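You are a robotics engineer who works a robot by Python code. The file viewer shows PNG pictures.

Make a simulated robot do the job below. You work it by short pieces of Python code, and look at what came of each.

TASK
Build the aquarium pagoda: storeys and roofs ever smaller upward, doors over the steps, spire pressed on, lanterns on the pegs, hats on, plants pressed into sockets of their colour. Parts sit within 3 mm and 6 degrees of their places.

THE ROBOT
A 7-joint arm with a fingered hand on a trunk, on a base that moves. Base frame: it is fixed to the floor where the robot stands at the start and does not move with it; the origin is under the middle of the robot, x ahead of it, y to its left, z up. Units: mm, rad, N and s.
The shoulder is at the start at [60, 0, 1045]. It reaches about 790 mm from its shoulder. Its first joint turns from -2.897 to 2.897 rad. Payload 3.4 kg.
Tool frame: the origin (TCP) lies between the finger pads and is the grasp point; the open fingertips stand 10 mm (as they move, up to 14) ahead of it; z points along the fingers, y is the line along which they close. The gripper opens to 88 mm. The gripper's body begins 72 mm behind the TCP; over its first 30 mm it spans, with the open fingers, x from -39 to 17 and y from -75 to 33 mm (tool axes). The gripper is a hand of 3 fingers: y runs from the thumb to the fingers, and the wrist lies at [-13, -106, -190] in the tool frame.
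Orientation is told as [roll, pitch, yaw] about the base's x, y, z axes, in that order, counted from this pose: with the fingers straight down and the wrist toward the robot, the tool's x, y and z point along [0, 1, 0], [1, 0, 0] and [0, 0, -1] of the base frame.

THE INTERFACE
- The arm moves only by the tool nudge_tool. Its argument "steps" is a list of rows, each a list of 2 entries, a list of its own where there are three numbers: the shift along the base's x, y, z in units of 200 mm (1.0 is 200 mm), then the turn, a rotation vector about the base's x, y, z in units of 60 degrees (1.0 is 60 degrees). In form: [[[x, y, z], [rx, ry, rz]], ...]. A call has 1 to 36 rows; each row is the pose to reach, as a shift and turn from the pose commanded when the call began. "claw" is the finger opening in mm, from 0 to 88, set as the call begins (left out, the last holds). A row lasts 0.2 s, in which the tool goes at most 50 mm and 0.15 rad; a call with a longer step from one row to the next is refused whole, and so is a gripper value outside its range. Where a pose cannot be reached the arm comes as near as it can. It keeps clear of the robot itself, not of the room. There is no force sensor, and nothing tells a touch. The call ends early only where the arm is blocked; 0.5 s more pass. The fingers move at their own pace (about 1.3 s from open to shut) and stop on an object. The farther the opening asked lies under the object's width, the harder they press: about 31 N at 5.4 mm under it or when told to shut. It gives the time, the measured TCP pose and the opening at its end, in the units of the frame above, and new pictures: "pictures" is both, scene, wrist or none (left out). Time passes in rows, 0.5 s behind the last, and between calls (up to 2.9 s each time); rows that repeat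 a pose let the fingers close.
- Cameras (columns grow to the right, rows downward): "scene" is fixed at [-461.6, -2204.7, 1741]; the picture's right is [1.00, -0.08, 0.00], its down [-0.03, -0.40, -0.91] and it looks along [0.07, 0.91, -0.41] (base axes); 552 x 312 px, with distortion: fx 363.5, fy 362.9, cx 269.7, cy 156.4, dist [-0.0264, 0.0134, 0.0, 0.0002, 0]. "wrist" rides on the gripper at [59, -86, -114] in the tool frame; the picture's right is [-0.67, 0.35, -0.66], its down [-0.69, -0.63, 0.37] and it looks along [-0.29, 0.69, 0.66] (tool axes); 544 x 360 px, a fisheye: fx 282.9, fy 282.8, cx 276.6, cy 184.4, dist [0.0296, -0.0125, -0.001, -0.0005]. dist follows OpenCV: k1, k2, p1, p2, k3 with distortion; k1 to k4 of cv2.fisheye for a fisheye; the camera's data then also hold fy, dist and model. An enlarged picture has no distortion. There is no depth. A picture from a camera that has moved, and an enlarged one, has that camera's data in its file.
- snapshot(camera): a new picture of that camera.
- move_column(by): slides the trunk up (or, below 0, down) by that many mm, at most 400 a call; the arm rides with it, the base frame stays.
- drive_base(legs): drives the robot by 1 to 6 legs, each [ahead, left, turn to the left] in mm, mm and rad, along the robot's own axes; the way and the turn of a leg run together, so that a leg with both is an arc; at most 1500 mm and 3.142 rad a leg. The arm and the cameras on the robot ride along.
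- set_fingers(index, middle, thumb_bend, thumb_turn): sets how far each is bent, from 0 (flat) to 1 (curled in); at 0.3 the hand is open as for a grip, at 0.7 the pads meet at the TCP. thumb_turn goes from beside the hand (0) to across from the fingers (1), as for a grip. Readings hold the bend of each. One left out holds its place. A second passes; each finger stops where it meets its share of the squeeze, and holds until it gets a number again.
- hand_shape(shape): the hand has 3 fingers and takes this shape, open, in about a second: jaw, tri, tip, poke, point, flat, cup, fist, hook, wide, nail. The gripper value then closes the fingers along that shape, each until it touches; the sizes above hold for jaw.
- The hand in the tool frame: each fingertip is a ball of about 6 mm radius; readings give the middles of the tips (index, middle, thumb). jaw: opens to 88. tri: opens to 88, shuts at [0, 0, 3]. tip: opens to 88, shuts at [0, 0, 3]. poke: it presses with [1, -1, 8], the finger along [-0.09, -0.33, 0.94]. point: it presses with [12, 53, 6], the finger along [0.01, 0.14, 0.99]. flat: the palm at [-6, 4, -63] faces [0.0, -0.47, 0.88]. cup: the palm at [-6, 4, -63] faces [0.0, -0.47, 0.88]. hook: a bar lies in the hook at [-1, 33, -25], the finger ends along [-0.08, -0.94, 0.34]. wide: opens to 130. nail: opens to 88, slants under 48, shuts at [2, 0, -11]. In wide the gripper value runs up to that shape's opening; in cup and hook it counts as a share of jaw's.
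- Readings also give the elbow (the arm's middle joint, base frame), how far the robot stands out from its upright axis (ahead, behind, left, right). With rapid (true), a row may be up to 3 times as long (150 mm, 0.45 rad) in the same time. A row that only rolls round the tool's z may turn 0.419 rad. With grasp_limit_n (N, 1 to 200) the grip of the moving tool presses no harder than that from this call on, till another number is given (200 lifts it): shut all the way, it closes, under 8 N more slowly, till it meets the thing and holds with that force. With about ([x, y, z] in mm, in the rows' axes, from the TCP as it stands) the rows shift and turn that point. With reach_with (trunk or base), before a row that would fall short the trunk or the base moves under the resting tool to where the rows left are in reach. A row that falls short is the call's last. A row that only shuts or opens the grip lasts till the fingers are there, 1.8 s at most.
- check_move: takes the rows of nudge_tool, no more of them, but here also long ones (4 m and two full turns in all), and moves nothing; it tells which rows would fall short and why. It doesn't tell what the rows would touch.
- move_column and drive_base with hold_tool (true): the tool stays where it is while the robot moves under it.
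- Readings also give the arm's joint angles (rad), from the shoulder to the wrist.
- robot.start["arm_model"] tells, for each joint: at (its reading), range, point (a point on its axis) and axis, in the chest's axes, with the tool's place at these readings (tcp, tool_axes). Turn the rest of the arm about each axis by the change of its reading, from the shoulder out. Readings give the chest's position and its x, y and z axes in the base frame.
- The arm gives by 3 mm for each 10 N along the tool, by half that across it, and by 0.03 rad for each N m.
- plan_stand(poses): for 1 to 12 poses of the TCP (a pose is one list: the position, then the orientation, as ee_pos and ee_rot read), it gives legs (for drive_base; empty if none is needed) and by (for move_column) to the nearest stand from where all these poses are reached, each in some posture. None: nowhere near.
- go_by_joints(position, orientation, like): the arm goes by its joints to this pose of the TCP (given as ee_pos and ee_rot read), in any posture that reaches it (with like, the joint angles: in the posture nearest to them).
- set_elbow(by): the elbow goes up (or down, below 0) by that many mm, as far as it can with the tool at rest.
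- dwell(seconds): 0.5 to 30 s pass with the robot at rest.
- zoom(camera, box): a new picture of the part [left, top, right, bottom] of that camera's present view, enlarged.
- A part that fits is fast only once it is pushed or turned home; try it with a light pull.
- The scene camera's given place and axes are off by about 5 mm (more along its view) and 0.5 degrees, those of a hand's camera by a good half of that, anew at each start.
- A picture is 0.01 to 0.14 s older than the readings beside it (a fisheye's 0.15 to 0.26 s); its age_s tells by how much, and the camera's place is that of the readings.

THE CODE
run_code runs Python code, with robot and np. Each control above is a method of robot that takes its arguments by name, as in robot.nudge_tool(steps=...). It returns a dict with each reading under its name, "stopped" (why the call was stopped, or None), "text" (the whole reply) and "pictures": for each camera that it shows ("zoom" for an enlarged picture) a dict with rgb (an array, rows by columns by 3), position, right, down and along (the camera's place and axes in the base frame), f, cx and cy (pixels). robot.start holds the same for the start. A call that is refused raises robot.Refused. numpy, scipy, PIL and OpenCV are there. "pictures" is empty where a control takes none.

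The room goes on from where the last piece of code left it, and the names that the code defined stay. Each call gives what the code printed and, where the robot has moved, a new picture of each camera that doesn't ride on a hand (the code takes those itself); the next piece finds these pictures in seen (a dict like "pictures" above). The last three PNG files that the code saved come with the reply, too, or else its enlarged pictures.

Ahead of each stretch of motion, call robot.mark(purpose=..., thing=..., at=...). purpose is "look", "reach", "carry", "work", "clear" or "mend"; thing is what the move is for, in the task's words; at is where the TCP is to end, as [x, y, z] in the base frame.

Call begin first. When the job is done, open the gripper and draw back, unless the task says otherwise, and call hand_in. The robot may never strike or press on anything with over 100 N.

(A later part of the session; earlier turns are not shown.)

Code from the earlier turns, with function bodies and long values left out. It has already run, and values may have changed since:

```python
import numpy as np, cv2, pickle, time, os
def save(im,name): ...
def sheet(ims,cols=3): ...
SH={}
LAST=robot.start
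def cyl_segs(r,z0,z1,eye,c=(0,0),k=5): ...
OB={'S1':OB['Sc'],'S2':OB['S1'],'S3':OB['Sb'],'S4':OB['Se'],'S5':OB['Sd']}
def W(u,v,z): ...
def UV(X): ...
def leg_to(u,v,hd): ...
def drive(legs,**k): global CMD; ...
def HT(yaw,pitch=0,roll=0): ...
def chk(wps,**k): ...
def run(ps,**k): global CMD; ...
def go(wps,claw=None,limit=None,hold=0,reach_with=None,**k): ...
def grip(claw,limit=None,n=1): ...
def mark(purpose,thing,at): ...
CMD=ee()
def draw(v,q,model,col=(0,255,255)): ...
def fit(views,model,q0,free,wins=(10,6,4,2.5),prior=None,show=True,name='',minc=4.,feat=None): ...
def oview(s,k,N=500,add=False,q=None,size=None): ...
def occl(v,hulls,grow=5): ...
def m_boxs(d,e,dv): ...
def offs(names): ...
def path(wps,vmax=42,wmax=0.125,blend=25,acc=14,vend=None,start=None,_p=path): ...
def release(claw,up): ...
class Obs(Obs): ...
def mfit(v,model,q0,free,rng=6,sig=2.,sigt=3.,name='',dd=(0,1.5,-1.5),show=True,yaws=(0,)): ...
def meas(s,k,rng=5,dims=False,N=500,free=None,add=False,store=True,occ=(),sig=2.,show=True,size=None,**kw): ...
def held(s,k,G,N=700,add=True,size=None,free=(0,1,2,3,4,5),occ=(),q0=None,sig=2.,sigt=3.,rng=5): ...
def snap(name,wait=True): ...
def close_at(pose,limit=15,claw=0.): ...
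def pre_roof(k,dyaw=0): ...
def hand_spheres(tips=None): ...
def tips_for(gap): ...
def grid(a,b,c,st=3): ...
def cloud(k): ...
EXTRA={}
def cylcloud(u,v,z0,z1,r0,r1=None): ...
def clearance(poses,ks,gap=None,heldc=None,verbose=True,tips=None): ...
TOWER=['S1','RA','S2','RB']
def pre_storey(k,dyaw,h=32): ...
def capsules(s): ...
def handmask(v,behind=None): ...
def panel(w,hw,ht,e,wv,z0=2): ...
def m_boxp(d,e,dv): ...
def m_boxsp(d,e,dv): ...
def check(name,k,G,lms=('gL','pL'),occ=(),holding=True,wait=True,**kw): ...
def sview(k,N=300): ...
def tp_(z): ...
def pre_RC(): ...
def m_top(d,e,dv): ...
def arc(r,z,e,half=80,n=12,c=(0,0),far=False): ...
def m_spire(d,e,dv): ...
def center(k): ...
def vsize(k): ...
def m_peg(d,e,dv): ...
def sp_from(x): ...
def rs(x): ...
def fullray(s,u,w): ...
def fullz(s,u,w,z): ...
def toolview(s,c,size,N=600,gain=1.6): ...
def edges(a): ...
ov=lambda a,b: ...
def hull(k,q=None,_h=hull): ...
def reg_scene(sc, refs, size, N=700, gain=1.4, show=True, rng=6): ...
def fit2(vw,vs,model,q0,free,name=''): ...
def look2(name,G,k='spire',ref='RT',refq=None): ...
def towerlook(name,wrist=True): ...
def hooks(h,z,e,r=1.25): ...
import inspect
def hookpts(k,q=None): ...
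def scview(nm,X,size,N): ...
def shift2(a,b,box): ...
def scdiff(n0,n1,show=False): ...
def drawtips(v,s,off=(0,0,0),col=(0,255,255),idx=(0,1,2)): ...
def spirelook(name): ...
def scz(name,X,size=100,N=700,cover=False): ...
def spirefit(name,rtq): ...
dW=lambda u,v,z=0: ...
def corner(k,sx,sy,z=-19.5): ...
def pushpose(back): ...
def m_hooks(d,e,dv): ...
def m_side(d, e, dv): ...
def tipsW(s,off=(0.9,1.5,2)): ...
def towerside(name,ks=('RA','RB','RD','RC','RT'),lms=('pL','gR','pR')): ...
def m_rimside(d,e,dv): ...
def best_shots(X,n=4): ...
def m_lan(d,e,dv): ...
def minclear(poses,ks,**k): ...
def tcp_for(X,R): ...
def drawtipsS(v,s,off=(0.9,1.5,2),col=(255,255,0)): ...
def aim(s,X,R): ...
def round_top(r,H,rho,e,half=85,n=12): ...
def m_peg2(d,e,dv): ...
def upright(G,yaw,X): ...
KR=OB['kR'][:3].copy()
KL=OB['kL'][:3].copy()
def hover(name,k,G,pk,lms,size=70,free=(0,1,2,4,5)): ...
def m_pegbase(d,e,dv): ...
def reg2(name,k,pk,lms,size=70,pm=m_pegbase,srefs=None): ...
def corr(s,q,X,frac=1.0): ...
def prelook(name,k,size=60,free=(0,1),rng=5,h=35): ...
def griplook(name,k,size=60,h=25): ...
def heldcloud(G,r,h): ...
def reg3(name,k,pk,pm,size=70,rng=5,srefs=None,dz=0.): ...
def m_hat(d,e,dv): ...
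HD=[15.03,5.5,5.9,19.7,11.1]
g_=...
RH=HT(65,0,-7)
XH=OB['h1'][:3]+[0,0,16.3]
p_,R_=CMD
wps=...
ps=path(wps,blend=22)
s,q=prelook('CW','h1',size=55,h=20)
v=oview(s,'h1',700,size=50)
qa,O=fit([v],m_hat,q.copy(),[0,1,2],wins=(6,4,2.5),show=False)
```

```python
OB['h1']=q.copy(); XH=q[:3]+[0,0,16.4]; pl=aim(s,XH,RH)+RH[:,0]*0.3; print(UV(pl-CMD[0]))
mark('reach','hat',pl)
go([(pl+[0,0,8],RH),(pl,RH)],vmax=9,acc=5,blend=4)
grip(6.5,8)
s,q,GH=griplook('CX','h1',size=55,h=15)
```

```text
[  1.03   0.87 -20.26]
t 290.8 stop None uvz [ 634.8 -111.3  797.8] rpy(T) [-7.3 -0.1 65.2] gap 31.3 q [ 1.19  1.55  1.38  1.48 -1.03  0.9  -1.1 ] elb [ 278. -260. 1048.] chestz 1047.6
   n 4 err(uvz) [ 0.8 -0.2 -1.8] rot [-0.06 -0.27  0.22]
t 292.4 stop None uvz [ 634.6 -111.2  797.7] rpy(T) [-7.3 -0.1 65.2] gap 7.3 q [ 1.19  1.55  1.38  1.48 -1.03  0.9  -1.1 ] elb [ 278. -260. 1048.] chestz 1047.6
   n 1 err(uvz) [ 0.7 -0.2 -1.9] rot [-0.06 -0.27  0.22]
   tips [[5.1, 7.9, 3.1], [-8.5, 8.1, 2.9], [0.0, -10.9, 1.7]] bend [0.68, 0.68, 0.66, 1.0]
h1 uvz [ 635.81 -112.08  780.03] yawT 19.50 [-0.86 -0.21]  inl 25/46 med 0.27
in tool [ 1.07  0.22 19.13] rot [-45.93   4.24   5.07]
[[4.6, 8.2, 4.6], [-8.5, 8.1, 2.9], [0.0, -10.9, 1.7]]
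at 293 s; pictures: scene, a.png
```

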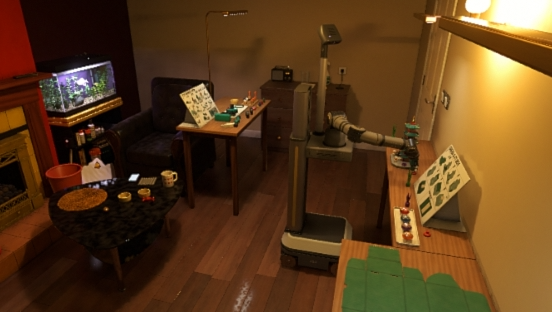

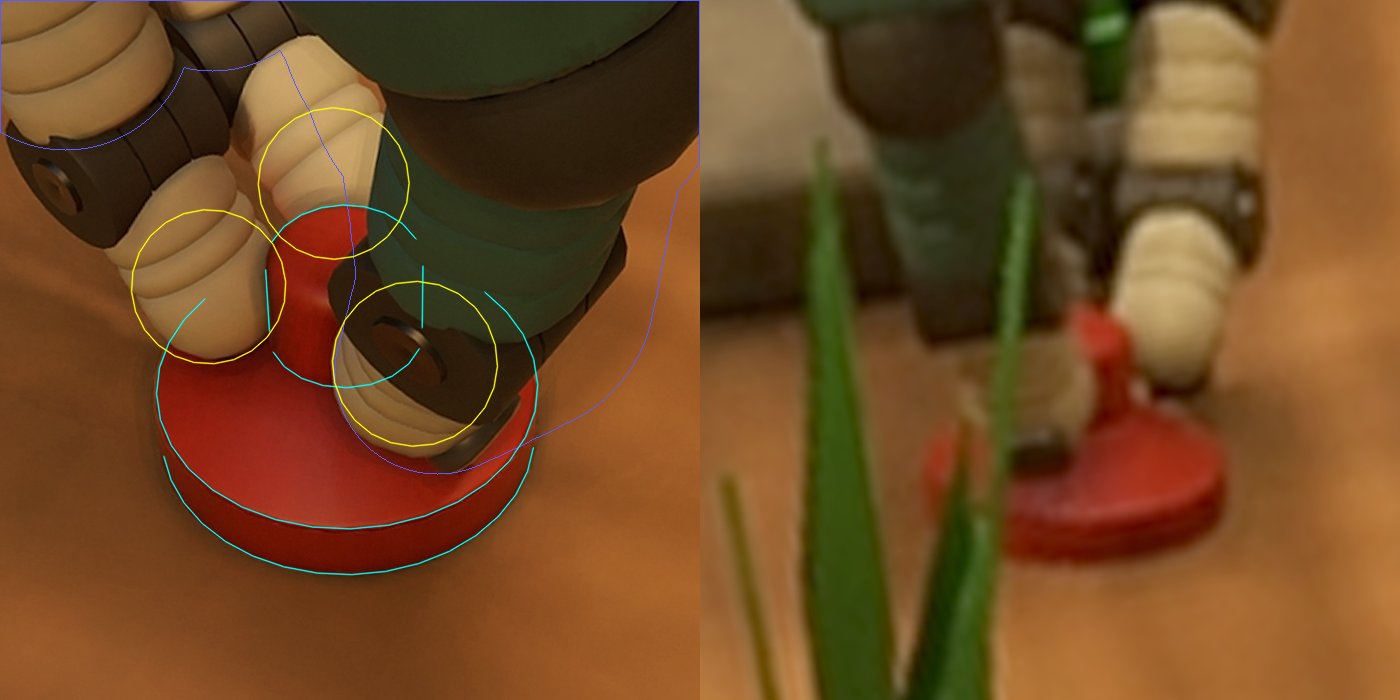

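```python
LT=35.0
COR=dW(-3.3,1.2,0.2)
for yw in (72,76,80,84):
    ph,Rh=upright(GH,yw,KL+[0,0,LT+5]); print(yw,minclear([(ph-[0,0,10],Rh),(ph,Rh)],TOWER+['l1'],gap=24))
ph,Rh=upright(GH,77,KL+[0,0,LT+5])
p_,R_=CMD
wps=[(p_+dW(-6,0,30),R_),(W(530,-112,870),R_),(W(486,-30,885),HT(72,0,-7)),(W(490,80,880),Rh),(ph+dW(-14,-2,7)+COR,Rh),(ph+COR,Rh)]
ps=path(wps,blend=22)
clearance([(p-COR,R) for p,R in ps],TOWER+['board','gplant','l1','l2'],gap=8,heldc=heldcloud(GH,15,6))
chk(wps)
```

```text
72 (9.7, 'RA', 'finger')
76 (11.0, 'RA', 'finger')
80 (10.3, 'RC', 'flange')
84 (7.2, 'RC', 'flange')
clear: {'l2': (6.5, 'held', 11), 'RA': (7.7, 'held', 12), 'RC': (12.4, 'flange', 12), 'table': (13.1, 'held', 0), 'RD': (14.1, 'palm', 12), 'RB': (22.4, 'finger', 12), 'RT': (25.6, 'wrist', 12), 'S4': (34.3, 'flange', 12), 'S1': (38.3, 'held', 12), 'l1': (39.3, 'held', 7), 'S5': (40.0, 'flange', 12), 'S2': (40.9, 'held', 12), 'S3': (42.3, 'palm', 12)}
13 rows: every row is in reach
fingertips at the last pose, as now bent (base frame): [[533.0, -74.0, 851.0], [545.0, -81.0, 854.0], [527.0, -92.0, 854.0]]
at 293 s; pictures: scene
```

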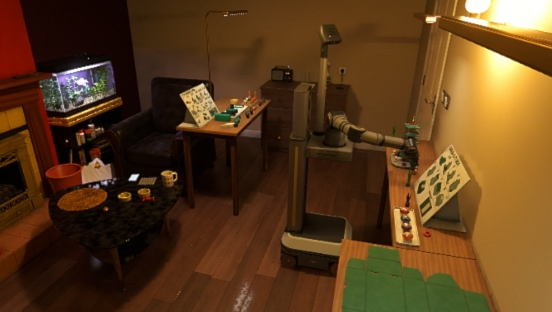

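```python
ph,Rh=upright(GH,75,KL+[0,0,LT+5])
wps=[(p_+dW(-6,0,30),R_),(W(530,-112,870),R_),(W(484,-30,885),HT(70,0,-7)),(W(488,84,880),Rh),(ph+dW(-14,-1,7)+COR,Rh),(ph+COR,Rh)]
mark('carry','hat',ph-[0,0,9])
go(wps,blend=22,acc=8,vmax=38)
def m_lanlow(d,e,dv):
    rf,hf,rb,H,zb=d[:5]
    return arc(rf-0.3,0,e,75)+arc(rf,hf,e,85,14)+cyl_segs(rf,1,hf-1,e,k=5)
s,q,G2=hover('CY','h1',GH,'l2',(),size=80)
print(G2[0]-GH[0])
```

```text
t 296.4 stop None uvz [529.4 100.  855. ] rpy(T) [-6.5 -0.2 75.1] gap 4.8 q [ 1.06  1.22  1.4   2.09 -1.14  0.62 -0.49] elb [ 296. -230. 1133.] chestz 1048.2
   n 15 err(uvz) [ 0.3  0.6 -1.2] rot [-0.28  0.19  0.05]
4.8 [[4.6, 8.2, 4.6], [-8.5, 8.1, 2.9], [0.2, -12.8, 2.6]]
CY uvz [531.78  97.67 837.17] yawT 29.25 [-0.23 -0.79]  inl 32/42 med 0.29
in tool [ 0.66  0.07 19.42] rot [-45.92   4.18   4.06]
from seat [-1.79 -0.69 40.32] tool-cmd [ 1.17 -1.55  0.37]
[-0.41 -0.16  0.29]
at 297 s; pictures: scene, a.png
```

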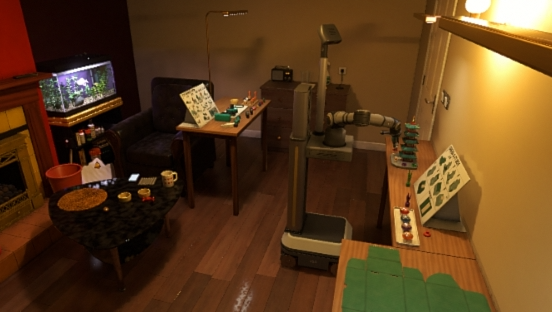

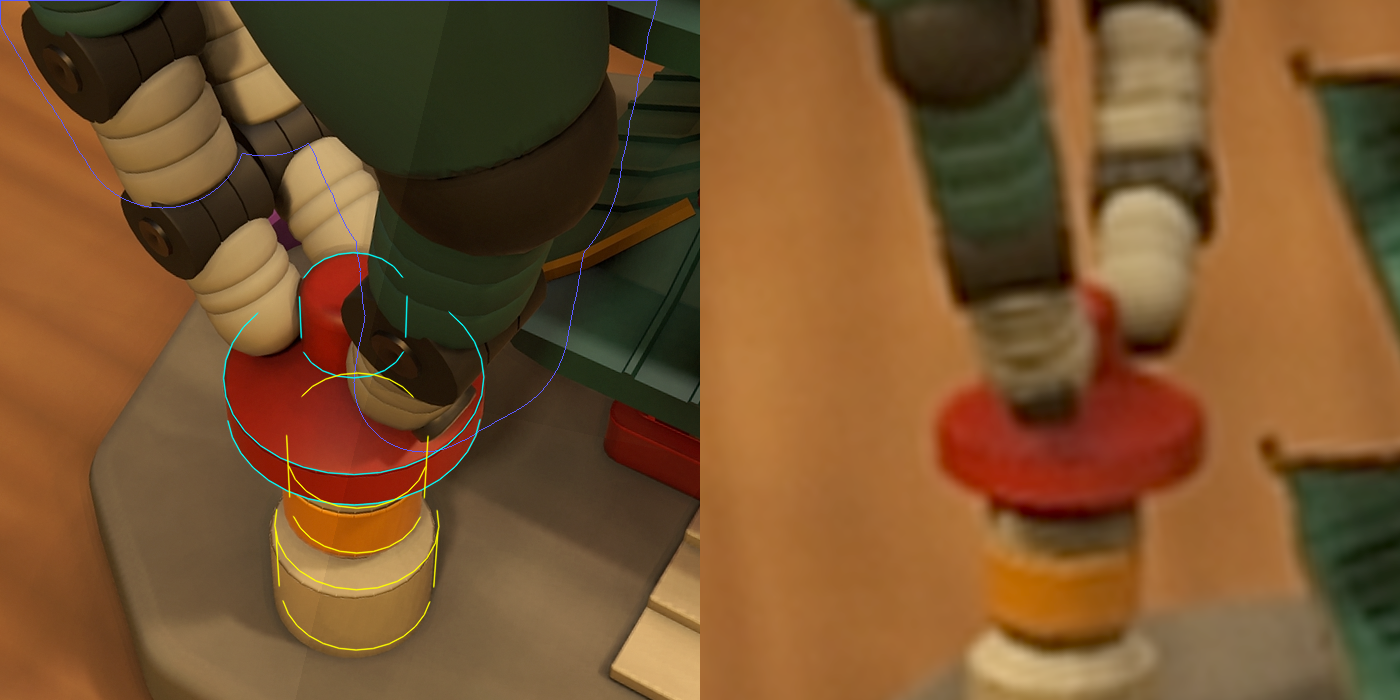

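```python
def m_lanmid(d,e,dv):
    rf,hf,rb,H,zb=d[:5]
    return m_lanlow(d,e,dv)+arc(rb-0.1,zb,e,70,10)+cyl_segs(rb,zb+1,zb+5,e,k=3)
def m_lanS(d,e,dv):
    rf,hf,rb,H,zb=d[:5]
    return m_lanlow(d,e,dv)+cyl_segs(rb,zb+1,H-4,e,k=6)+arc(rb,H-6,e,75,10)+arc(rb-0.1,zb,e,70,10)
SH['S_CY'].add(KL+[0,0,15],70)
q,G2=reg3('CY','h1','l2',m_lanmid,size=80,srefs=[(OB['l2'],m_lanS)])
```

```text
l2 uvz [532.4   98.17 796.85] yawT 19.50 [0. 0.]  inl 35/50 med 0.41
scene reg med 0.42 n 20
CY uvz [533.46  98.31 836.33] tilt [-0.33 -0.66] [('34/42', 0.4), ('23/64', 0.52)]
in tool [ 0.38  0.62 20.31] rot [-45.91   4.07   4.19]
from seat [-0.1  -0.05 39.48] tool-cmd [ 2.33 -1.35  0.37]
at 297 s; pictures: a.png
```

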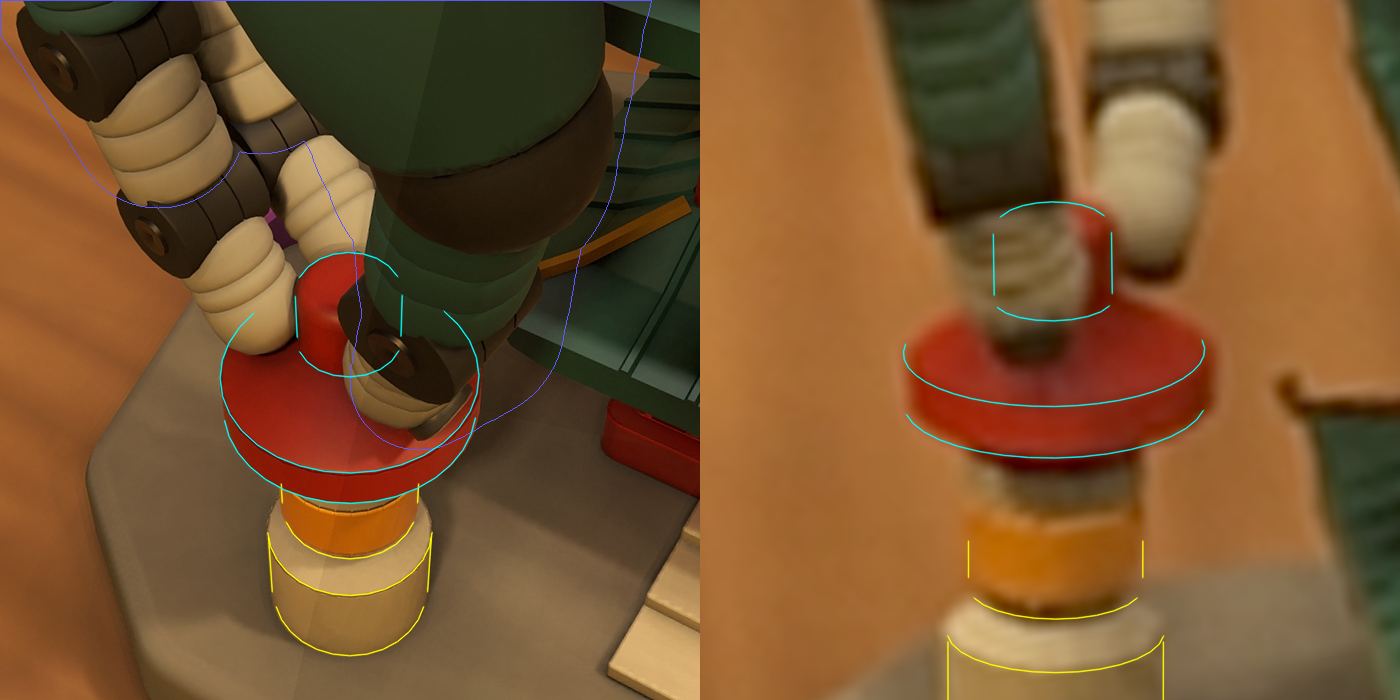

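```python
GH=G2; p_,R_=CMD
run([(p_+dW(-0.5,-0.3)*f+[0,0,-d],R_) for f,d in ((0.7,1.8),(1,3.5),(1,5.2),(1,7))])
s,q,G2=hover('CZ','h1',GH,'l2',(),size=80)
SH['S_CZ'].add(KL+[0,0,15],70)
q,G2=reg3('CZ','h1','l2',m_lanlow,size=80,srefs=[(OB['l2'],m_lanmid)])
```

```text
t 297.9 stop None uvz [529.   99.9 848.4] rpy(T) [-6.6 -0.2 75.1] gap 4.8 q [ 1.05  1.22  1.38  2.09 -1.16  0.6  -0.48] elb [ 300. -229. 1132.] chestz 1048.2
   n 4 err(uvz) [ 0.4  0.7 -0.8] rot [-0.3   0.08  0.05]
4.8 [[4.6, 8.2, 4.6], [-8.5, 8.1, 2.9], [0.2, -12.8, 2.6]]
CZ uvz [529.76  99.47 829.75] yawT 29.29 [-0.57 -0.53]  inl 31/42 med 0.25
in tool [ 0.6   0.11 19.63] rot [-45.9    3.95   4.27]
from seat [-3.81  1.11 32.9 ] tool-cmd [-0.45  0.58  0.14]
l2 uvz [530.64  99.17 796.85] yawT 19.50 [0. 0.]  inl 33/36 med 0.53
scene reg med 0.58 n 19
CZ uvz [532.98  98.98 829.  ] tilt [-0.14  0.7 ] [('36/42', 0.48), ('25/64', 0.69)]
in tool [ 0.5   0.47 20.39] rot [-45.94   4.38   5.5 ]
from seat [-0.59  0.61 32.15] tool-cmd [ 2.49 -0.23  0.14]
at 298 s; pictures: scene, a.png
```

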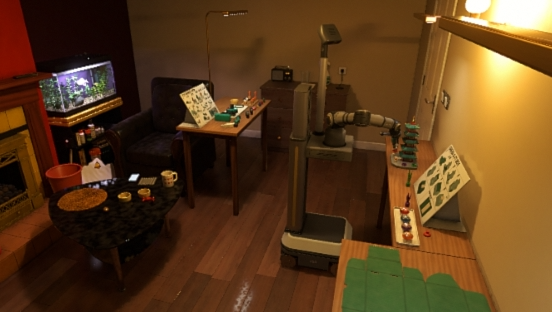

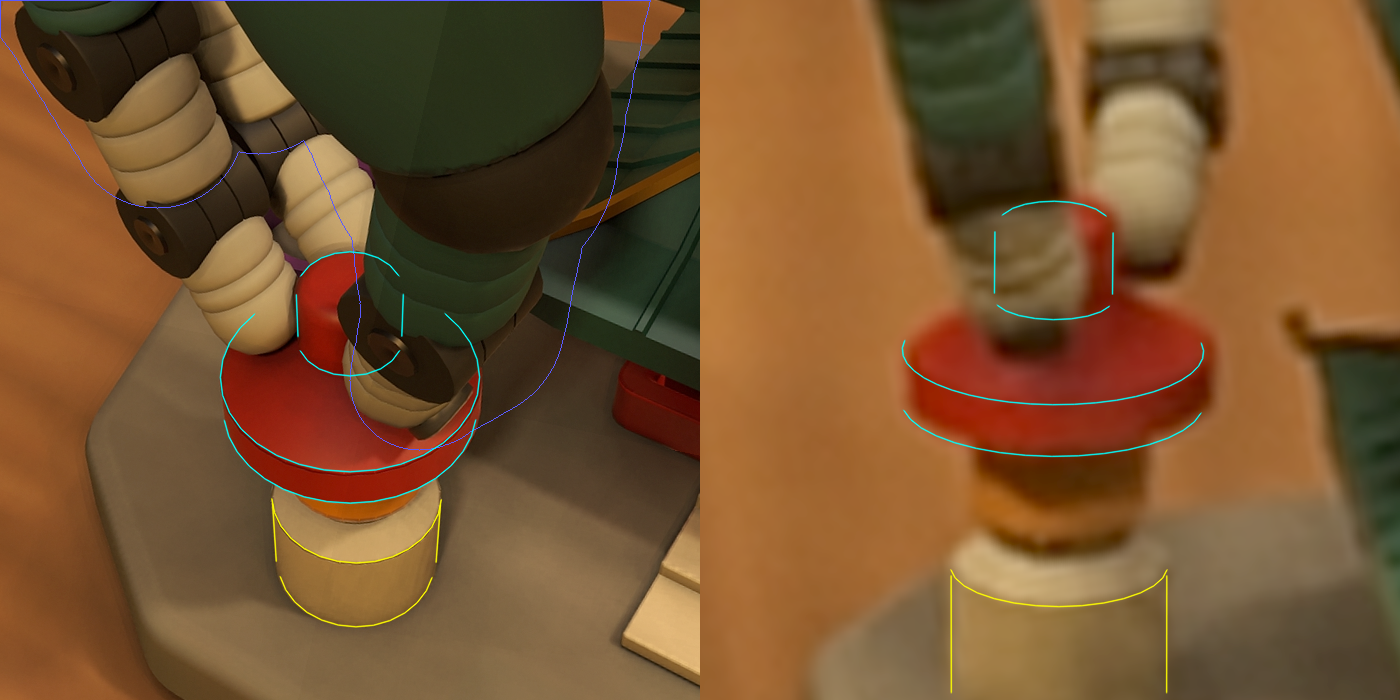

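```python
p_,R_=CMD
run([(p_+[0,0,-d],R_) for d in (1.6,3.2)])
mark('clear','hat',p_+dW(-30,8,25))
release(28,0.8)
def m_pair(d,e,dv): return None
def hatcheck(name,k,lk):
    s=snap(name); X=OB[lk][:3]
    v=oview(s,lk,500,add=True,size=60); occl(v,hull(k)); qp=mfit(v,m_lanlow,OB[lk].copy(),[0,1],rng=5,name=lk,dd=(0,)); p,R=s.pose(); s.fix=(p-(qp[:3]-X),R)
    OB[k]=np.r_[X+[0,0,31],0,0,0,HD]
    scz(name,X+[0,0,25],100); sc=SH['S_'+name]; reg_scene(sc,[(OB[lk],m_lanlow)],50,rng=4)
    vs_=sc.view(X+[0,0,28],70,700,gain=1.4); vs_.mask=np.zeros((700,700),bool); draw(vs_,OB[lk],m_lanlow,(255,255,0))
    s.add(X+[0,0,28],90); vw=oview(s,k,700,size=80); occl(vw,[]); draw(vw,OB[lk],m_lanlow,(255,255,0))
    q=fit2(vw,vs_,m_hat,OB[k].copy(),[0,1,2,4,5],name); OB[k]=q; print('from lantern base',UV(q[:3]-X).round(2)); save(sheet([vw,vs_]),'a.png'); return s
s=hatcheck('DA','h1','l2')
```

```text
t 299.1 stop None uvz [527.9  99.4 846.6] rpy(T) [-6.5 -0.4 74.9] gap 5.1 q [ 1.05  1.23  1.38  2.09 -1.17  0.59 -0.48] elb [ 302. -230. 1131.] chestz 1048.3
   n 2 err(uvz) [-0.7  0.2  0.6] rot [-0.07  0.08 -0.12]
t 301.3 stop None uvz [528.5  98.7 847.1] rpy(T) [-6.5 -0.2 75.1] gap 25.3 q [ 1.05  1.23  1.38  2.09 -1.16  0.6  -0.49] elb [ 302. -230. 1131.] chestz 1048.2
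   n 4 err(uvz) [-0.1 -0.5  0.3] rot [-0.29  0.14  0.05]
l2 uvz [531.42  99.38 796.85] yawT 19.50 [0. 0.]  inl 26/36 med 0.48
scene reg med 0.50 n 14
DA uvz [532.91  97.99 827.3 ] tilt [0.68 0.45] [('41/44', 0.29), ('20/64', 0.72)]
from lantern base [-0.66 -0.37 30.45]
at 302 s; pictures: scene, a.png
```

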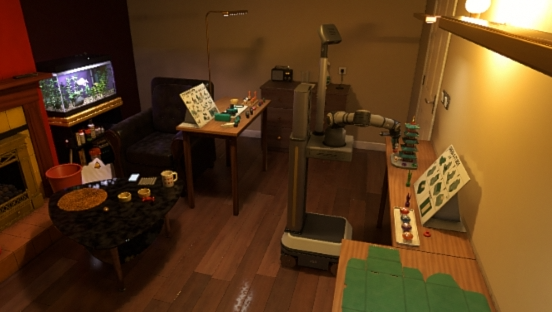

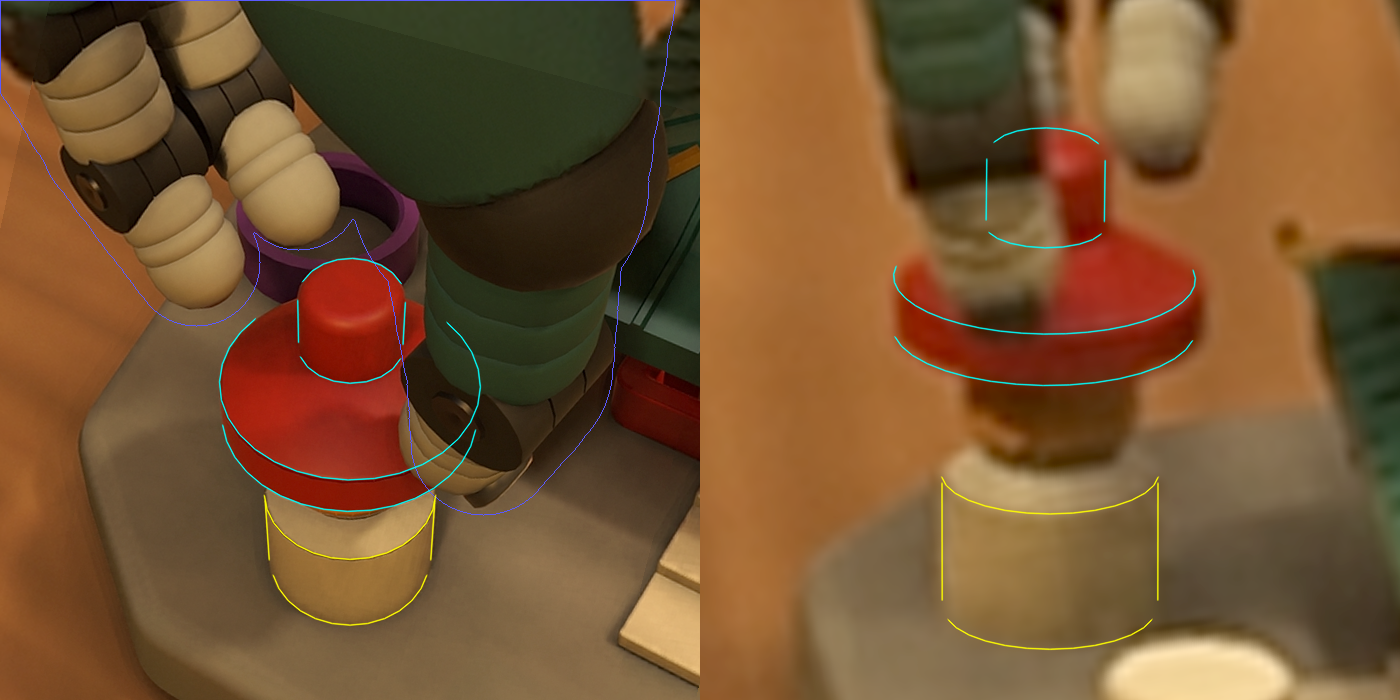

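```python
EXTRA['l2']=np.vstack([cylcloud(*UV(KL)[:2],797,828,10.8),cylcloud(*UV(KL)[:2],827,833,15),cylcloud(*UV(KL)[:2],833,838,15,6),cylcloud(*UV(KL)[:2],838,847,6)])
for k in ('eggs','board','gplant','pplantF','pplantB','gplantL'):
    c=np.array([UV(x) for x in EXTRA[k]]); print(k,c.min(0).round(),c.max(0).round())
XH=OB['h2'][:3]+[0,0,16.4]
for yaw in (-60,-40,-20,0,20,40,60):
    R=HT(yaw,0,-8); r=clearance([(tcp_for(XH+[0,0,z],R),R) for z in (0,20,50)],['eggs','board','pplantF'],gap=28,verbose=False); w=UV(tcp_for(XH,R)+R@[-13,-106,-190])
    print(yaw,{k:v[:2] for k,v in r.items() if k in('eggs','board')},w.round(),round(np.linalg.norm(w-[160,-400,1044])))
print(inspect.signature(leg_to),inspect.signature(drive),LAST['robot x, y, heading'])
```

```text
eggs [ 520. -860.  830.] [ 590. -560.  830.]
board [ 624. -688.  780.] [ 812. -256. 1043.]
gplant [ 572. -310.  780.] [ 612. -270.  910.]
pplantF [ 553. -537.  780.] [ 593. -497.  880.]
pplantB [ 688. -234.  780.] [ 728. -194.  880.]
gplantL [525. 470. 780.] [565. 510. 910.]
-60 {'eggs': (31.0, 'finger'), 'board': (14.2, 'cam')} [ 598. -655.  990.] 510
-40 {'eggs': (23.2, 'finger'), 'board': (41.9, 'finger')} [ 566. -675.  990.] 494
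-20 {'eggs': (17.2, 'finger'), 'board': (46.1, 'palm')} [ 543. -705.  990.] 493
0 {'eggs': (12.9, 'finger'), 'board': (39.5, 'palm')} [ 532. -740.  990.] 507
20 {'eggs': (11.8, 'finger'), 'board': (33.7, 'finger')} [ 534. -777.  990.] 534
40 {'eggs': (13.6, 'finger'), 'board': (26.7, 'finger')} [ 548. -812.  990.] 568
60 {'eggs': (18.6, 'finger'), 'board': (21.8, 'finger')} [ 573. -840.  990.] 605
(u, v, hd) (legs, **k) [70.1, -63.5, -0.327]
at 302 s; pictures: none, as the robot has not moved
```

```python
p_,R_=CMD
wps=[(p_+dW(-26,7,20),R_),(W(485,70,905),HT(62,0,-8)),(W(500,-80,950),HT(25,0,-8))]
clearance(path(wps,blend=22),TOWER+['l1','l2','tip'],gap=26)
mark('clear','hat',wps[-1][0])
go(wps,blend=22,acc=9)
mark('reach','hat',tcp_for(XH,HT(-25,0,-8)))
lg=leg_to(100,-400,0.8); print(lg)
drive([lg]); CURSTAND=7
print(LAST['robot x, y, heading'],UV(np.r_[LAST['robot x, y, heading'][:2],0]),UV(CMD[0]))
```

```text
clear: {'l2': (9.0, 'finger', 0), 'RA': (26.2, 'finger', 0), 'RC': (28.0, 'flange', 0), 'RD': (28.5, 'palm', 0), 'RB': (36.3, 'finger', 0), 'RT': (42.4, 'wrist', 0)}
t 304.8 stop None uvz [501.3 -78.9 949. ] rpy(T) [-7.8 -0.1 25.2] gap 25.3 q [ 1.88  0.86  1.82  2.38 -1.13  0.58  0.15] elb [ 122. -225. 1225.] chestz 1047.3
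   n 13 err(uvz) [ 1.3  1.1 -1. ] rot [ 0.18 -0.04  0.17]
[7.760380488857329, -363.68195017276616, 0.0006234298770603774]
t 307.2 stop None uvz [ 513.6 -448.9  948.8] rpy(T) [-8.  -0.1 24.8] gap 25.3 q [ 1.89  0.86  1.82  2.38 -1.13  0.59  0.15] elb [ 131. -591. 1227.] chestz 1048.8
stand [  96.31 -401.69] 0.535096981169751
[-43.3, -410.8, -0.331] [  96.31 -401.69    0.  ] [ 513.61 -448.9   948.8 ]
at 307 s; pictures: scene
```

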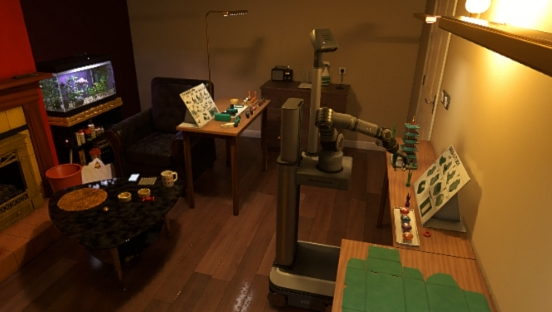

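```python
s=snap('DB',wait=False); vs=[]
for X,sz in ((W(592,-290,840),170),(W(573,-517,830),140)):
    try:
        s.add(X,sz); s.add(X-[0,0,40],60); vs.append(s.view(X,sz,700,gain=1.4))
    except Exception as e: print(e)
save(sheet(vs),'b.png')
RH=HT(-25,0,-8)
wps=[(W(560,-650,935),HT(-10,0,-8)),(tcp_for(XH,RH)+dW(-6,3,62),RH),(tcp_for(XH,RH)+dW(-0.8,0.5,24),RH)]
clearance(path(wps,blend=25),['eggs','board','pplantF'],gap=26); chk(wps+[(tcp_for(XH,RH),RH)])
go(wps,blend=25,acc=10,claw=30)
s,q=prelook('DC','h2',size=60,h=20,rng=9)
v=oview(s,'h2',700,size=50,q=q); occl(v,[]); qa,O=fit([v],m_hat,q.copy(),[0,1,2],wins=(6,4,2.5),show=False); print('z free',UV(qa).round(2),np.median(abs(O[0].res(qa))).round(2))
```

```text
clear: {'eggs': (19.4, 'finger', 12), 'table': (34.0, 'finger', 12)}
13 rows: every row is in reach
fingertips at the last pose, as now bent (base frame): [[365.0, -935.0, 795.0], [356.0, -945.0, 798.0], [333.0, -910.0, 797.0]]
t 310.5 stop None uvz [ 637.  -754.3  823.7] rpy(T) [ -7.9   0.  -25.4] gap 27.1 q [ 1.22  1.15  0.91  1.34 -1.47  0.56  0.6 ] elb [ 272. -621. 1136.] chestz 1049.4
   n 14 err(uvz) [-0.7 -1.  -0.2] rot [ 0.08 -0.04 -0.36]
DC:h2 uvz [ 638.2  -753.01  779.4 ] yawT 19.50 [0. 0.]  inl 39/62 med 0.50
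scene reg med 0.73 n 36
tool-cmd [-1.3  -0.56 -0.47]
z free [ 637.99 -752.55  780.08] 0.46
at 311 s; pictures: scene, b.png, a.png
```

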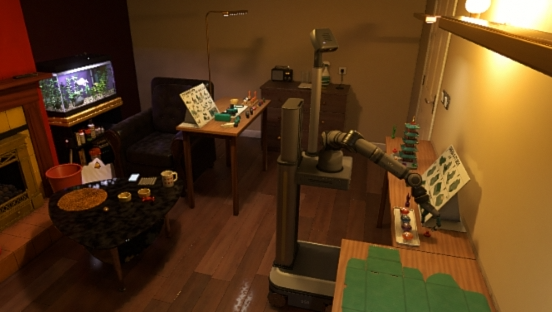

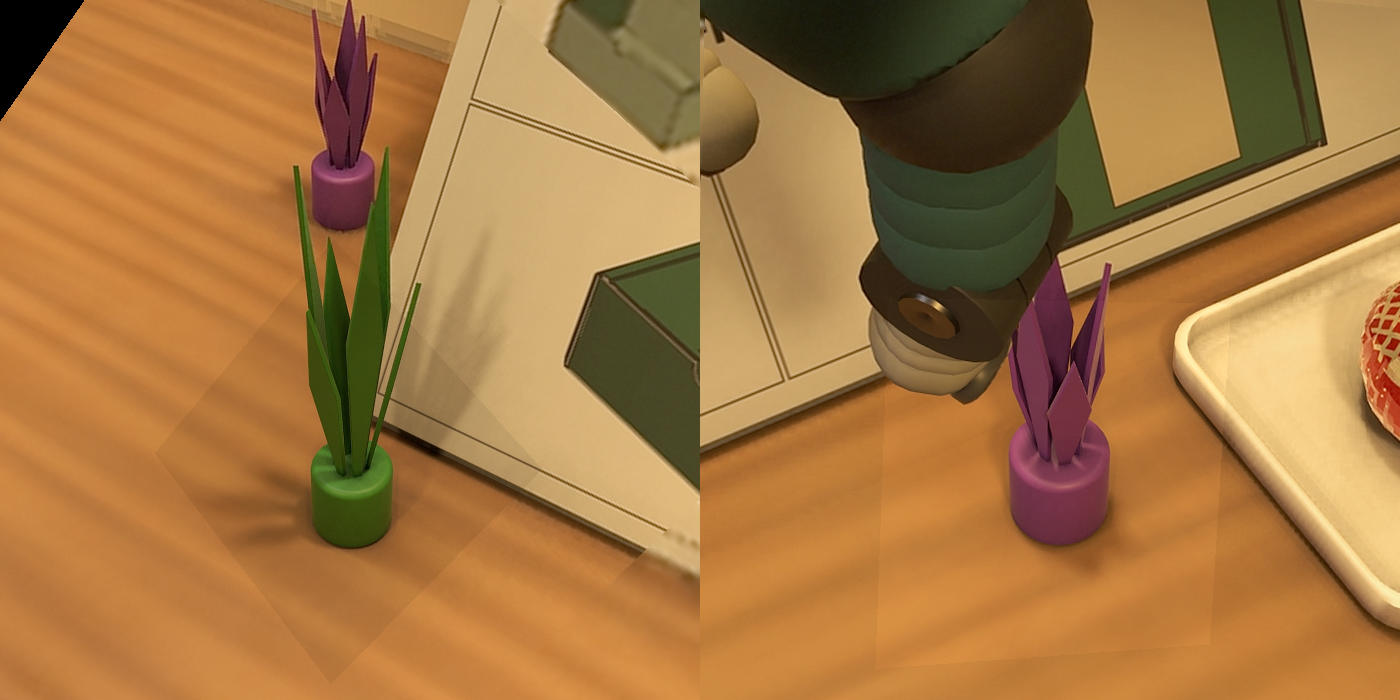

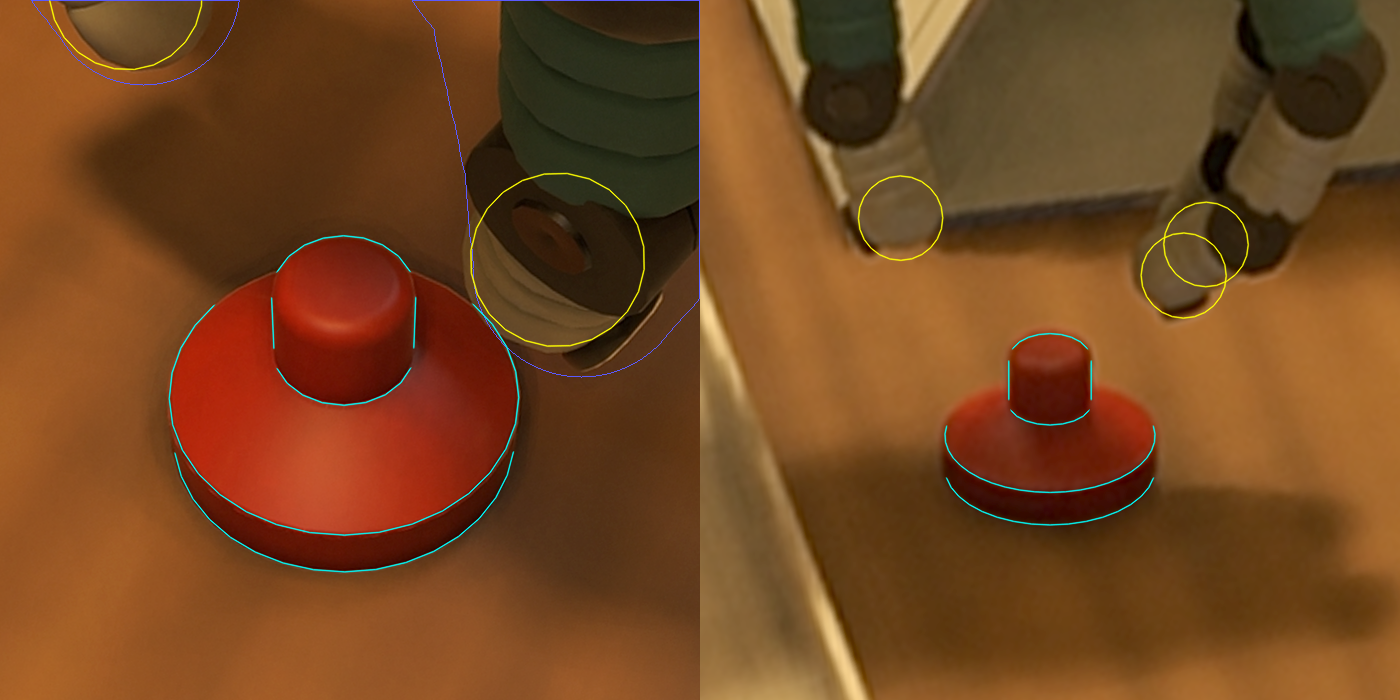

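```python
OB['h2']=q.copy(); XH=q[:3]+[0,0,16.0]; pl=aim(s,XH,RH)+RH[:,0]*0.3+dW(0.5,0); print(UV(pl-CMD[0]))
mark('reach','hat',pl)
go([(pl+[0,0,8],RH),(pl,RH)],vmax=9,acc=5,blend=4)
grip(6.5,8)
s,q,GH=griplook('DD','h2',size=55,h=15)
```

```text
[  2.52   2.02 -23.97]
t 312.3 stop None uvz [ 639.2 -751.8  799.9] rpy(T) [ -8.    0.  -25.4] gap 27.1 q [ 1.18  1.19  0.86  1.32 -1.52  0.52  0.65] elb [ 278. -617. 1125.] chestz 1049.4
   n 5 err(uvz) [-1.  -0.6 -0. ] rot [-0.02  0.01 -0.36]
t 313.7 stop None uvz [ 639.1 -751.9  800. ] rpy(T) [ -8.    0.  -25.4] gap 6.5 q [ 1.18  1.18  0.86  1.33 -1.52  0.52  0.65] elb [ 278. -617. 1125.] chestz 1049.4
   n 1 err(uvz) [-1.1 -0.6  0.1] rot [-0.02  0.01 -0.36]
   tips [[4.8, 7.6, 3.0], [-8.7, 8.7, 2.7], [0.1, -10.0, 2.6]] bend [0.68, 0.68, 0.66, 1.0]
h2 uvz [ 636.96 -753.96  780.34] yawT 19.50 [1.31 0.97]  inl 25/45 med 0.44
in tool [ 0.75 -0.06 19.55] rot [45.17  6.95 -4.74]
[[4.8, 7.6, 3.0], [-9.8, 8.2, 3.1], [0.1, -9.7, 2.8]]
at 314 s; pictures: scene, a.png
```

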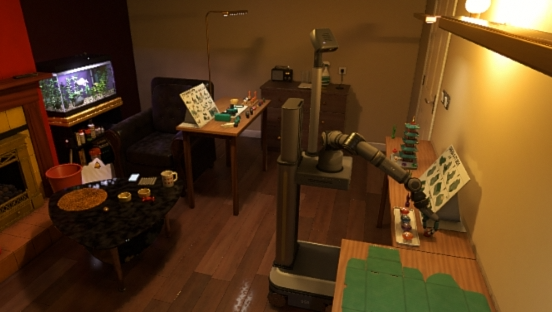

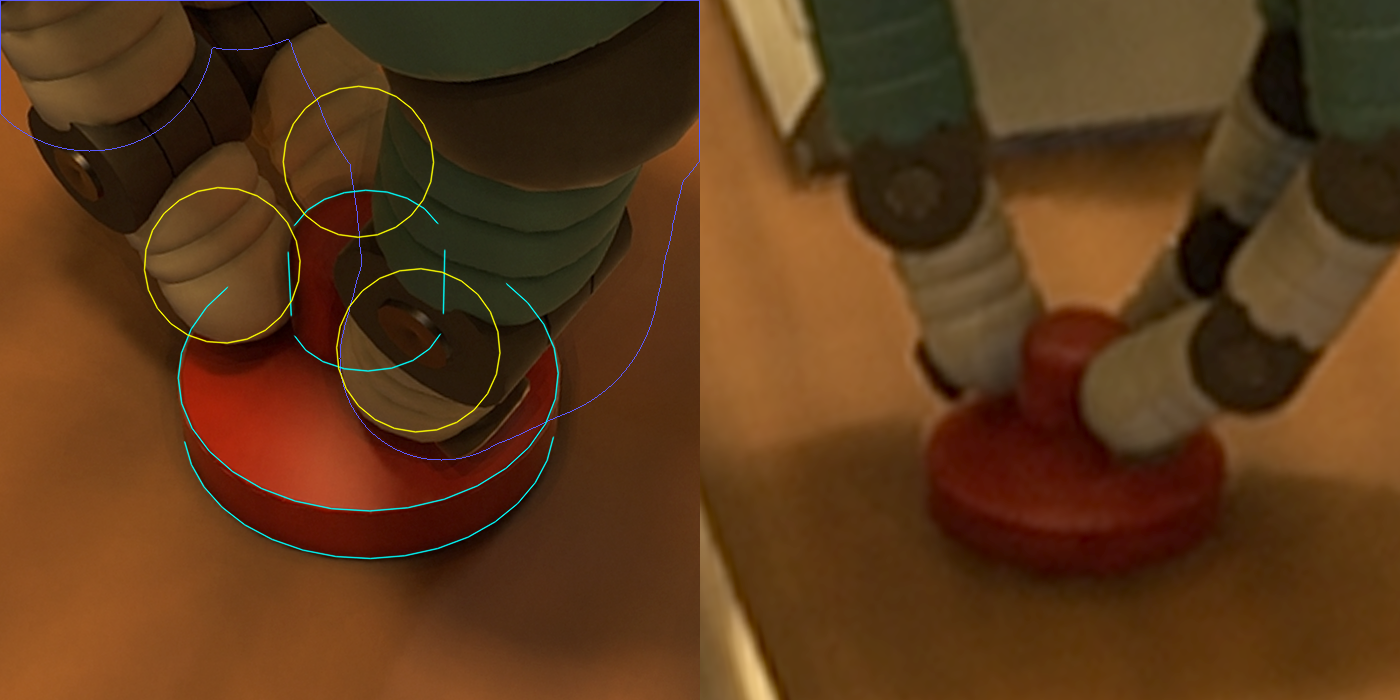

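```python
COR=dW(-4.0,0.3,0.2)
for yw in (90,96,102):
    ph,Rh=upright(GH,yw,KR+[0,0,LT+7]); print(yw,minclear([(ph-[0,0,12],Rh),(ph,Rh)],TOWER+['l2'],gap=24))
ph,Rh=upright(GH,96,KR+[0,0,LT+7])
p_,R_=CMD
wps=[(p_+dW(0,0,60),R_),(W(580,-660,945),HT(-8,0,-8)),(W(535,-380,958),HT(42,0,-8)),(W(505,-110,915),HT(85,0,-8)),(ph+dW(-14,-18,12)+COR,Rh),(ph+COR,Rh)]
ps=path(wps,blend=30); print(len(ps))
clearance([(p-COR,R) for p,R in ps],TOWER+['board','gplant','l1','l2','eggs','pplantF'],gap=8,heldc=heldcloud(GH,15,6))
chk(wps)
```

```text
90 (14.0, 'RA', 'finger')
96 (15.6, 'RA', 'finger')
102 (16.2, 'RD', 'palm')
25
clear: {'RA': (7.7, 'held', 24), 'l1': (8.3, 'held', 24), 'table': (13.8, 'held', 0), 'RD': (16.3, 'palm', 24), 'RB': (18.2, 'finger', 24), 'eggs': (29.5, 'finger', 0), 'gplant': (31.2, 'held', 14), 'RC': (33.9, 'flange', 24), 'S1': (38.1, 'held', 24), 'S2': (38.7, 'finger', 24), 'board': (43.9, 'held', 2)}
25 rows: every row is in reach
fingertips at the last pose, as now bent (base frame): [[494.0, -174.0, 855.0], [508.0, -177.0, 857.0], [494.0, -194.0, 855.0]]
at 314 s; pictures: scene
```

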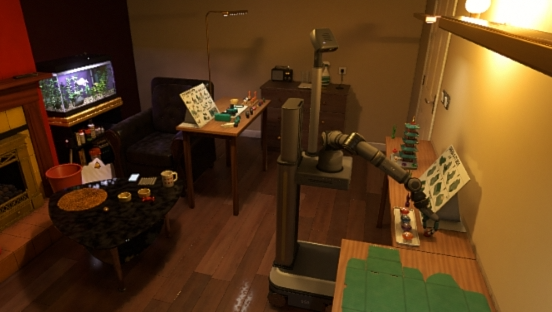

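```python
mark('carry','hat',ph-[0,0,11])
go(wps,blend=30,acc=9,vmax=42)
s,q,G2=hover('DE','h2',GH,'l1',(),size=80)
print(G2[0]-GH[0])
SH['S_DE'].add(KR+[0,0,15],70)
for l in ('pR','kR'): pass
q,G2=reg3('DE','h2','l1',m_lanmid,size=80,srefs=[(OB['l1'],m_lanS)],rng=7)
```

```text
t 320.6 stop None uvz [529.3  -6.1 858.4] rpy(T) [-8.2 -1.5 96. ] gap 5.3 q [ 0.16  1.33  1.33  1.51 -1.12  0.68 -0.52] elb [ 414. -405. 1103.] chestz 1049.2
   n 26 err(uvz) [-1.2 -0.3 -0.1] rot [-0.08  0.06 -0.06]
5.3 [[5.1, 7.9, 3.7], [-9.9, 8.0, 4.1], [-0.4, -10.9, 2.2]]
DE uvz [531.85  -8.26 838.08] yawT 140.92 [0.5  2.33]  inl 34/44 med 0.37
in tool [-0.06 -0.51 19.43] rot [45.21  7.38 -2.4 ]
from seat [-4.61 -2.91 41.23] tool-cmd [-1.42 -2.83 -1.19]
[-0.81 -0.45 -0.12]
l1 uvz [533.93  -6.54 796.85] yawT 19.50 [0. 0.]  inl 39/50 med 0.49
scene reg med 0.48 n 34
DE uvz [534.43  -6.89 837.91] tilt [0.55 1.64] [('38/44', 0.41), ('25/64', 0.49)]
in tool [-0.1  -0.35 19.62] rot [45.21  7.42 -3.09]
from seat [-2.03 -1.55 41.06] tool-cmd [ 1.12 -1.63 -1.19]
at 321 s; pictures: scene, a.png
```

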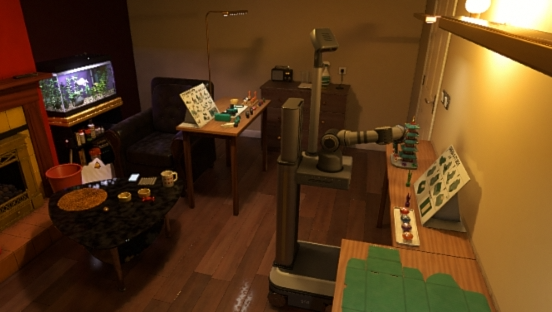

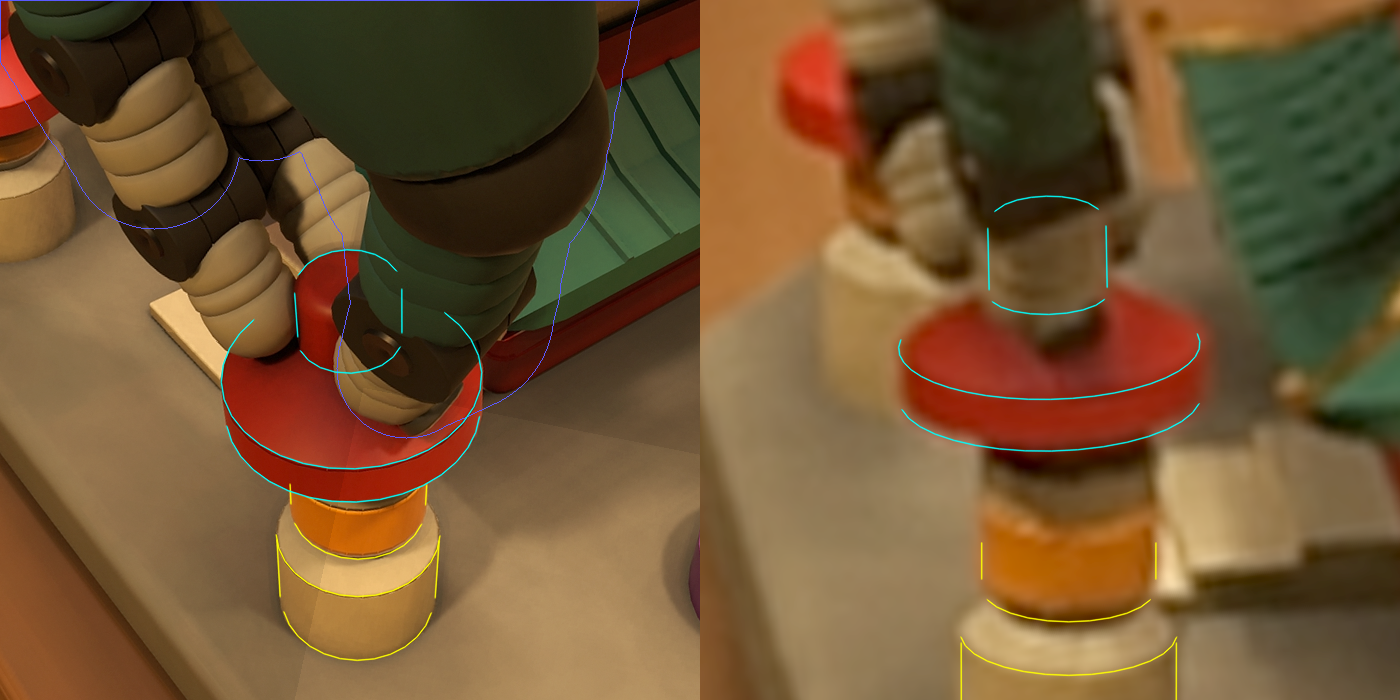

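```python
GH=G2; s=SH['DE']
P=[corr(s,q,KR+dW(-0.2,-0.1,z)) for z in (39,36.8,34.8,32.6)]
run(P)
s,q,G2=hover('DF','h2',GH,'l1',(),size=80)
SH['S_DF'].add(KR+[0,0,15],70)
q,G2=reg3('DF','h2','l1',m_lanlow,size=80,srefs=[(OB['l1'],m_lanmid)],rng=6)
```

```text
t 322.2 stop None uvz [529.8  -6.2 849.3] rpy(T) [-7.6 -2.9 96.1] gap 5.3 q [ 0.16  1.36  1.33  1.5  -1.11  0.66 -0.55] elb [ 416. -407. 1095.] chestz 1049.2
   n 4 err(uvz) [-2.8 -1.4 -0.8] rot [-0.19 -0.09  0.02]
5.3 [[5.1, 7.9, 3.7], [-9.9, 8.0, 4.1], [-0.4, -10.9, 2.2]]
DF uvz [534.04  -5.39 831.39] yawT 140.94 [-0.16  0.49]  inl 36/44 med 0.26
in tool [-0.14 -0.42 19.52] rot [45.21  7.28 -2.89]
from seat [-2.42 -0.05 34.54] tool-cmd [-1.22 -1.45  0.65]
l1 uvz [535.16  -4.51 796.85] yawT 19.50 [0. 0.]  inl 30/36 med 0.50
scene reg med 0.40 n 28
DF uvz [535.78  -5.2  830.08] tilt [ 0.06 -0.21] [('32/44', 0.38), ('24/64', 0.62)]
in tool [-0.5   0.48 20.94] rot [45.22  7.51 -3.58]
from seat [-0.68  0.14 33.23] tool-cmd [ 0.08 -2.28  0.65]
at 323 s; pictures: scene, a.png
```

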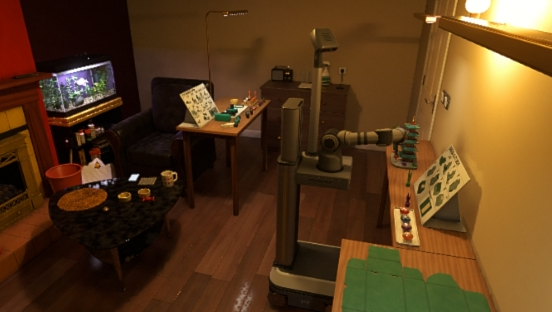

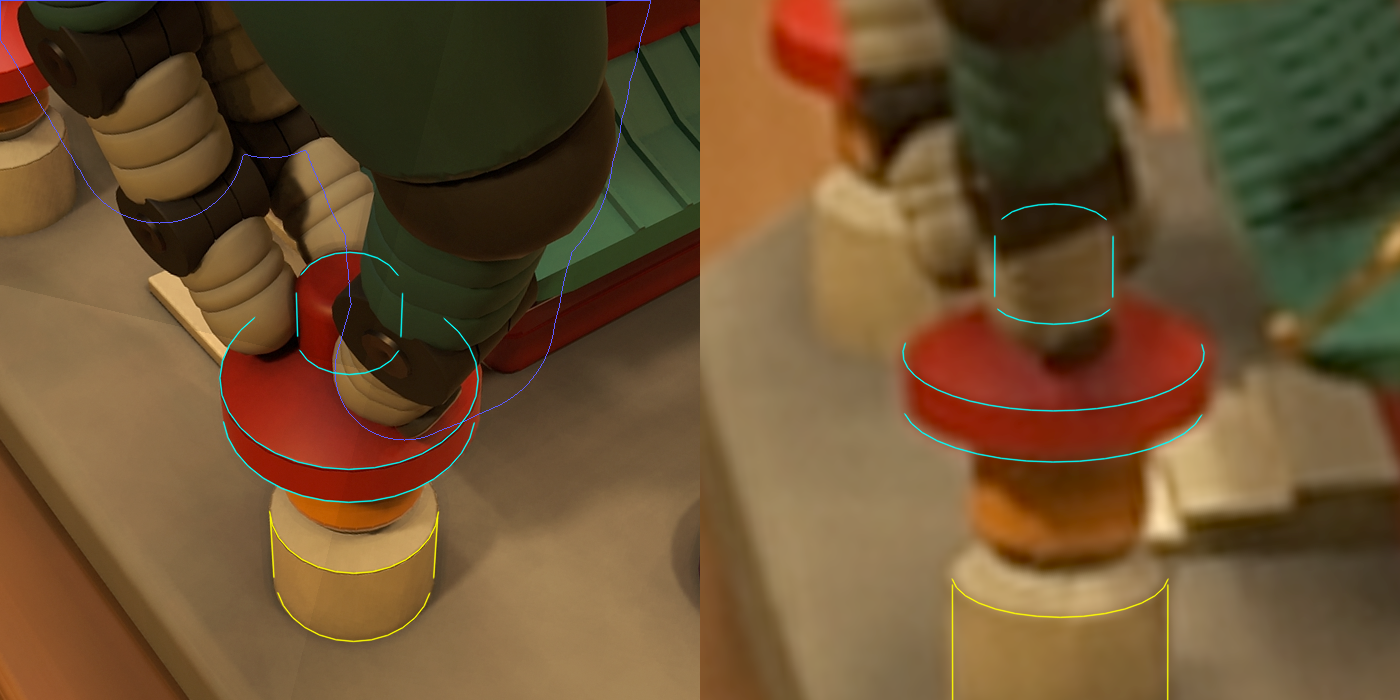

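```python
p_,R_=CMD
run([(p_+dW(0.2,0,-d),R_) for d in (1.6,3.1,4.3)])
mark('clear','hat',p_+dW(-30,-4,25))
release(28,0.8)
s=hatcheck('DG','h2','l1')
```

```text
t 323.9 stop None uvz [530.5  -7.  846.8] rpy(T) [-7.6 -2.9 96.1] gap 5.4 q [ 0.16  1.36  1.32  1.51 -1.11  0.65 -0.55] elb [ 415. -408. 1094.] chestz 1049.3
   n 3 err(uvz) [-2.3 -2.2  1. ] rot [-0.19 -0.09  0.02]
t 325.8 stop None uvz [530.9  -6.8 847. ] rpy(T) [-7.6 -2.9 96.1] gap 26.6 q [ 0.16  1.36  1.32  1.5  -1.11  0.66 -0.56] elb [ 415. -408. 1094.] chestz 1049.2
   n 4 err(uvz) [-1.9 -2.   0.4] rot [-0.19 -0.09  0.02]
l1 uvz [533.55  -6.2  796.85] yawT 19.50 [0. 0.]  inl 27/36 med 0.30
scene reg med 0.71 n 19
DG uvz [535.78  -5.31 826.76] tilt [0.12 0.28] [('40/41', 0.32), ('20/64', 0.56)]
from lantern base [-0.68  0.03 29.91]
at 326 s; pictures: scene, a.png
```

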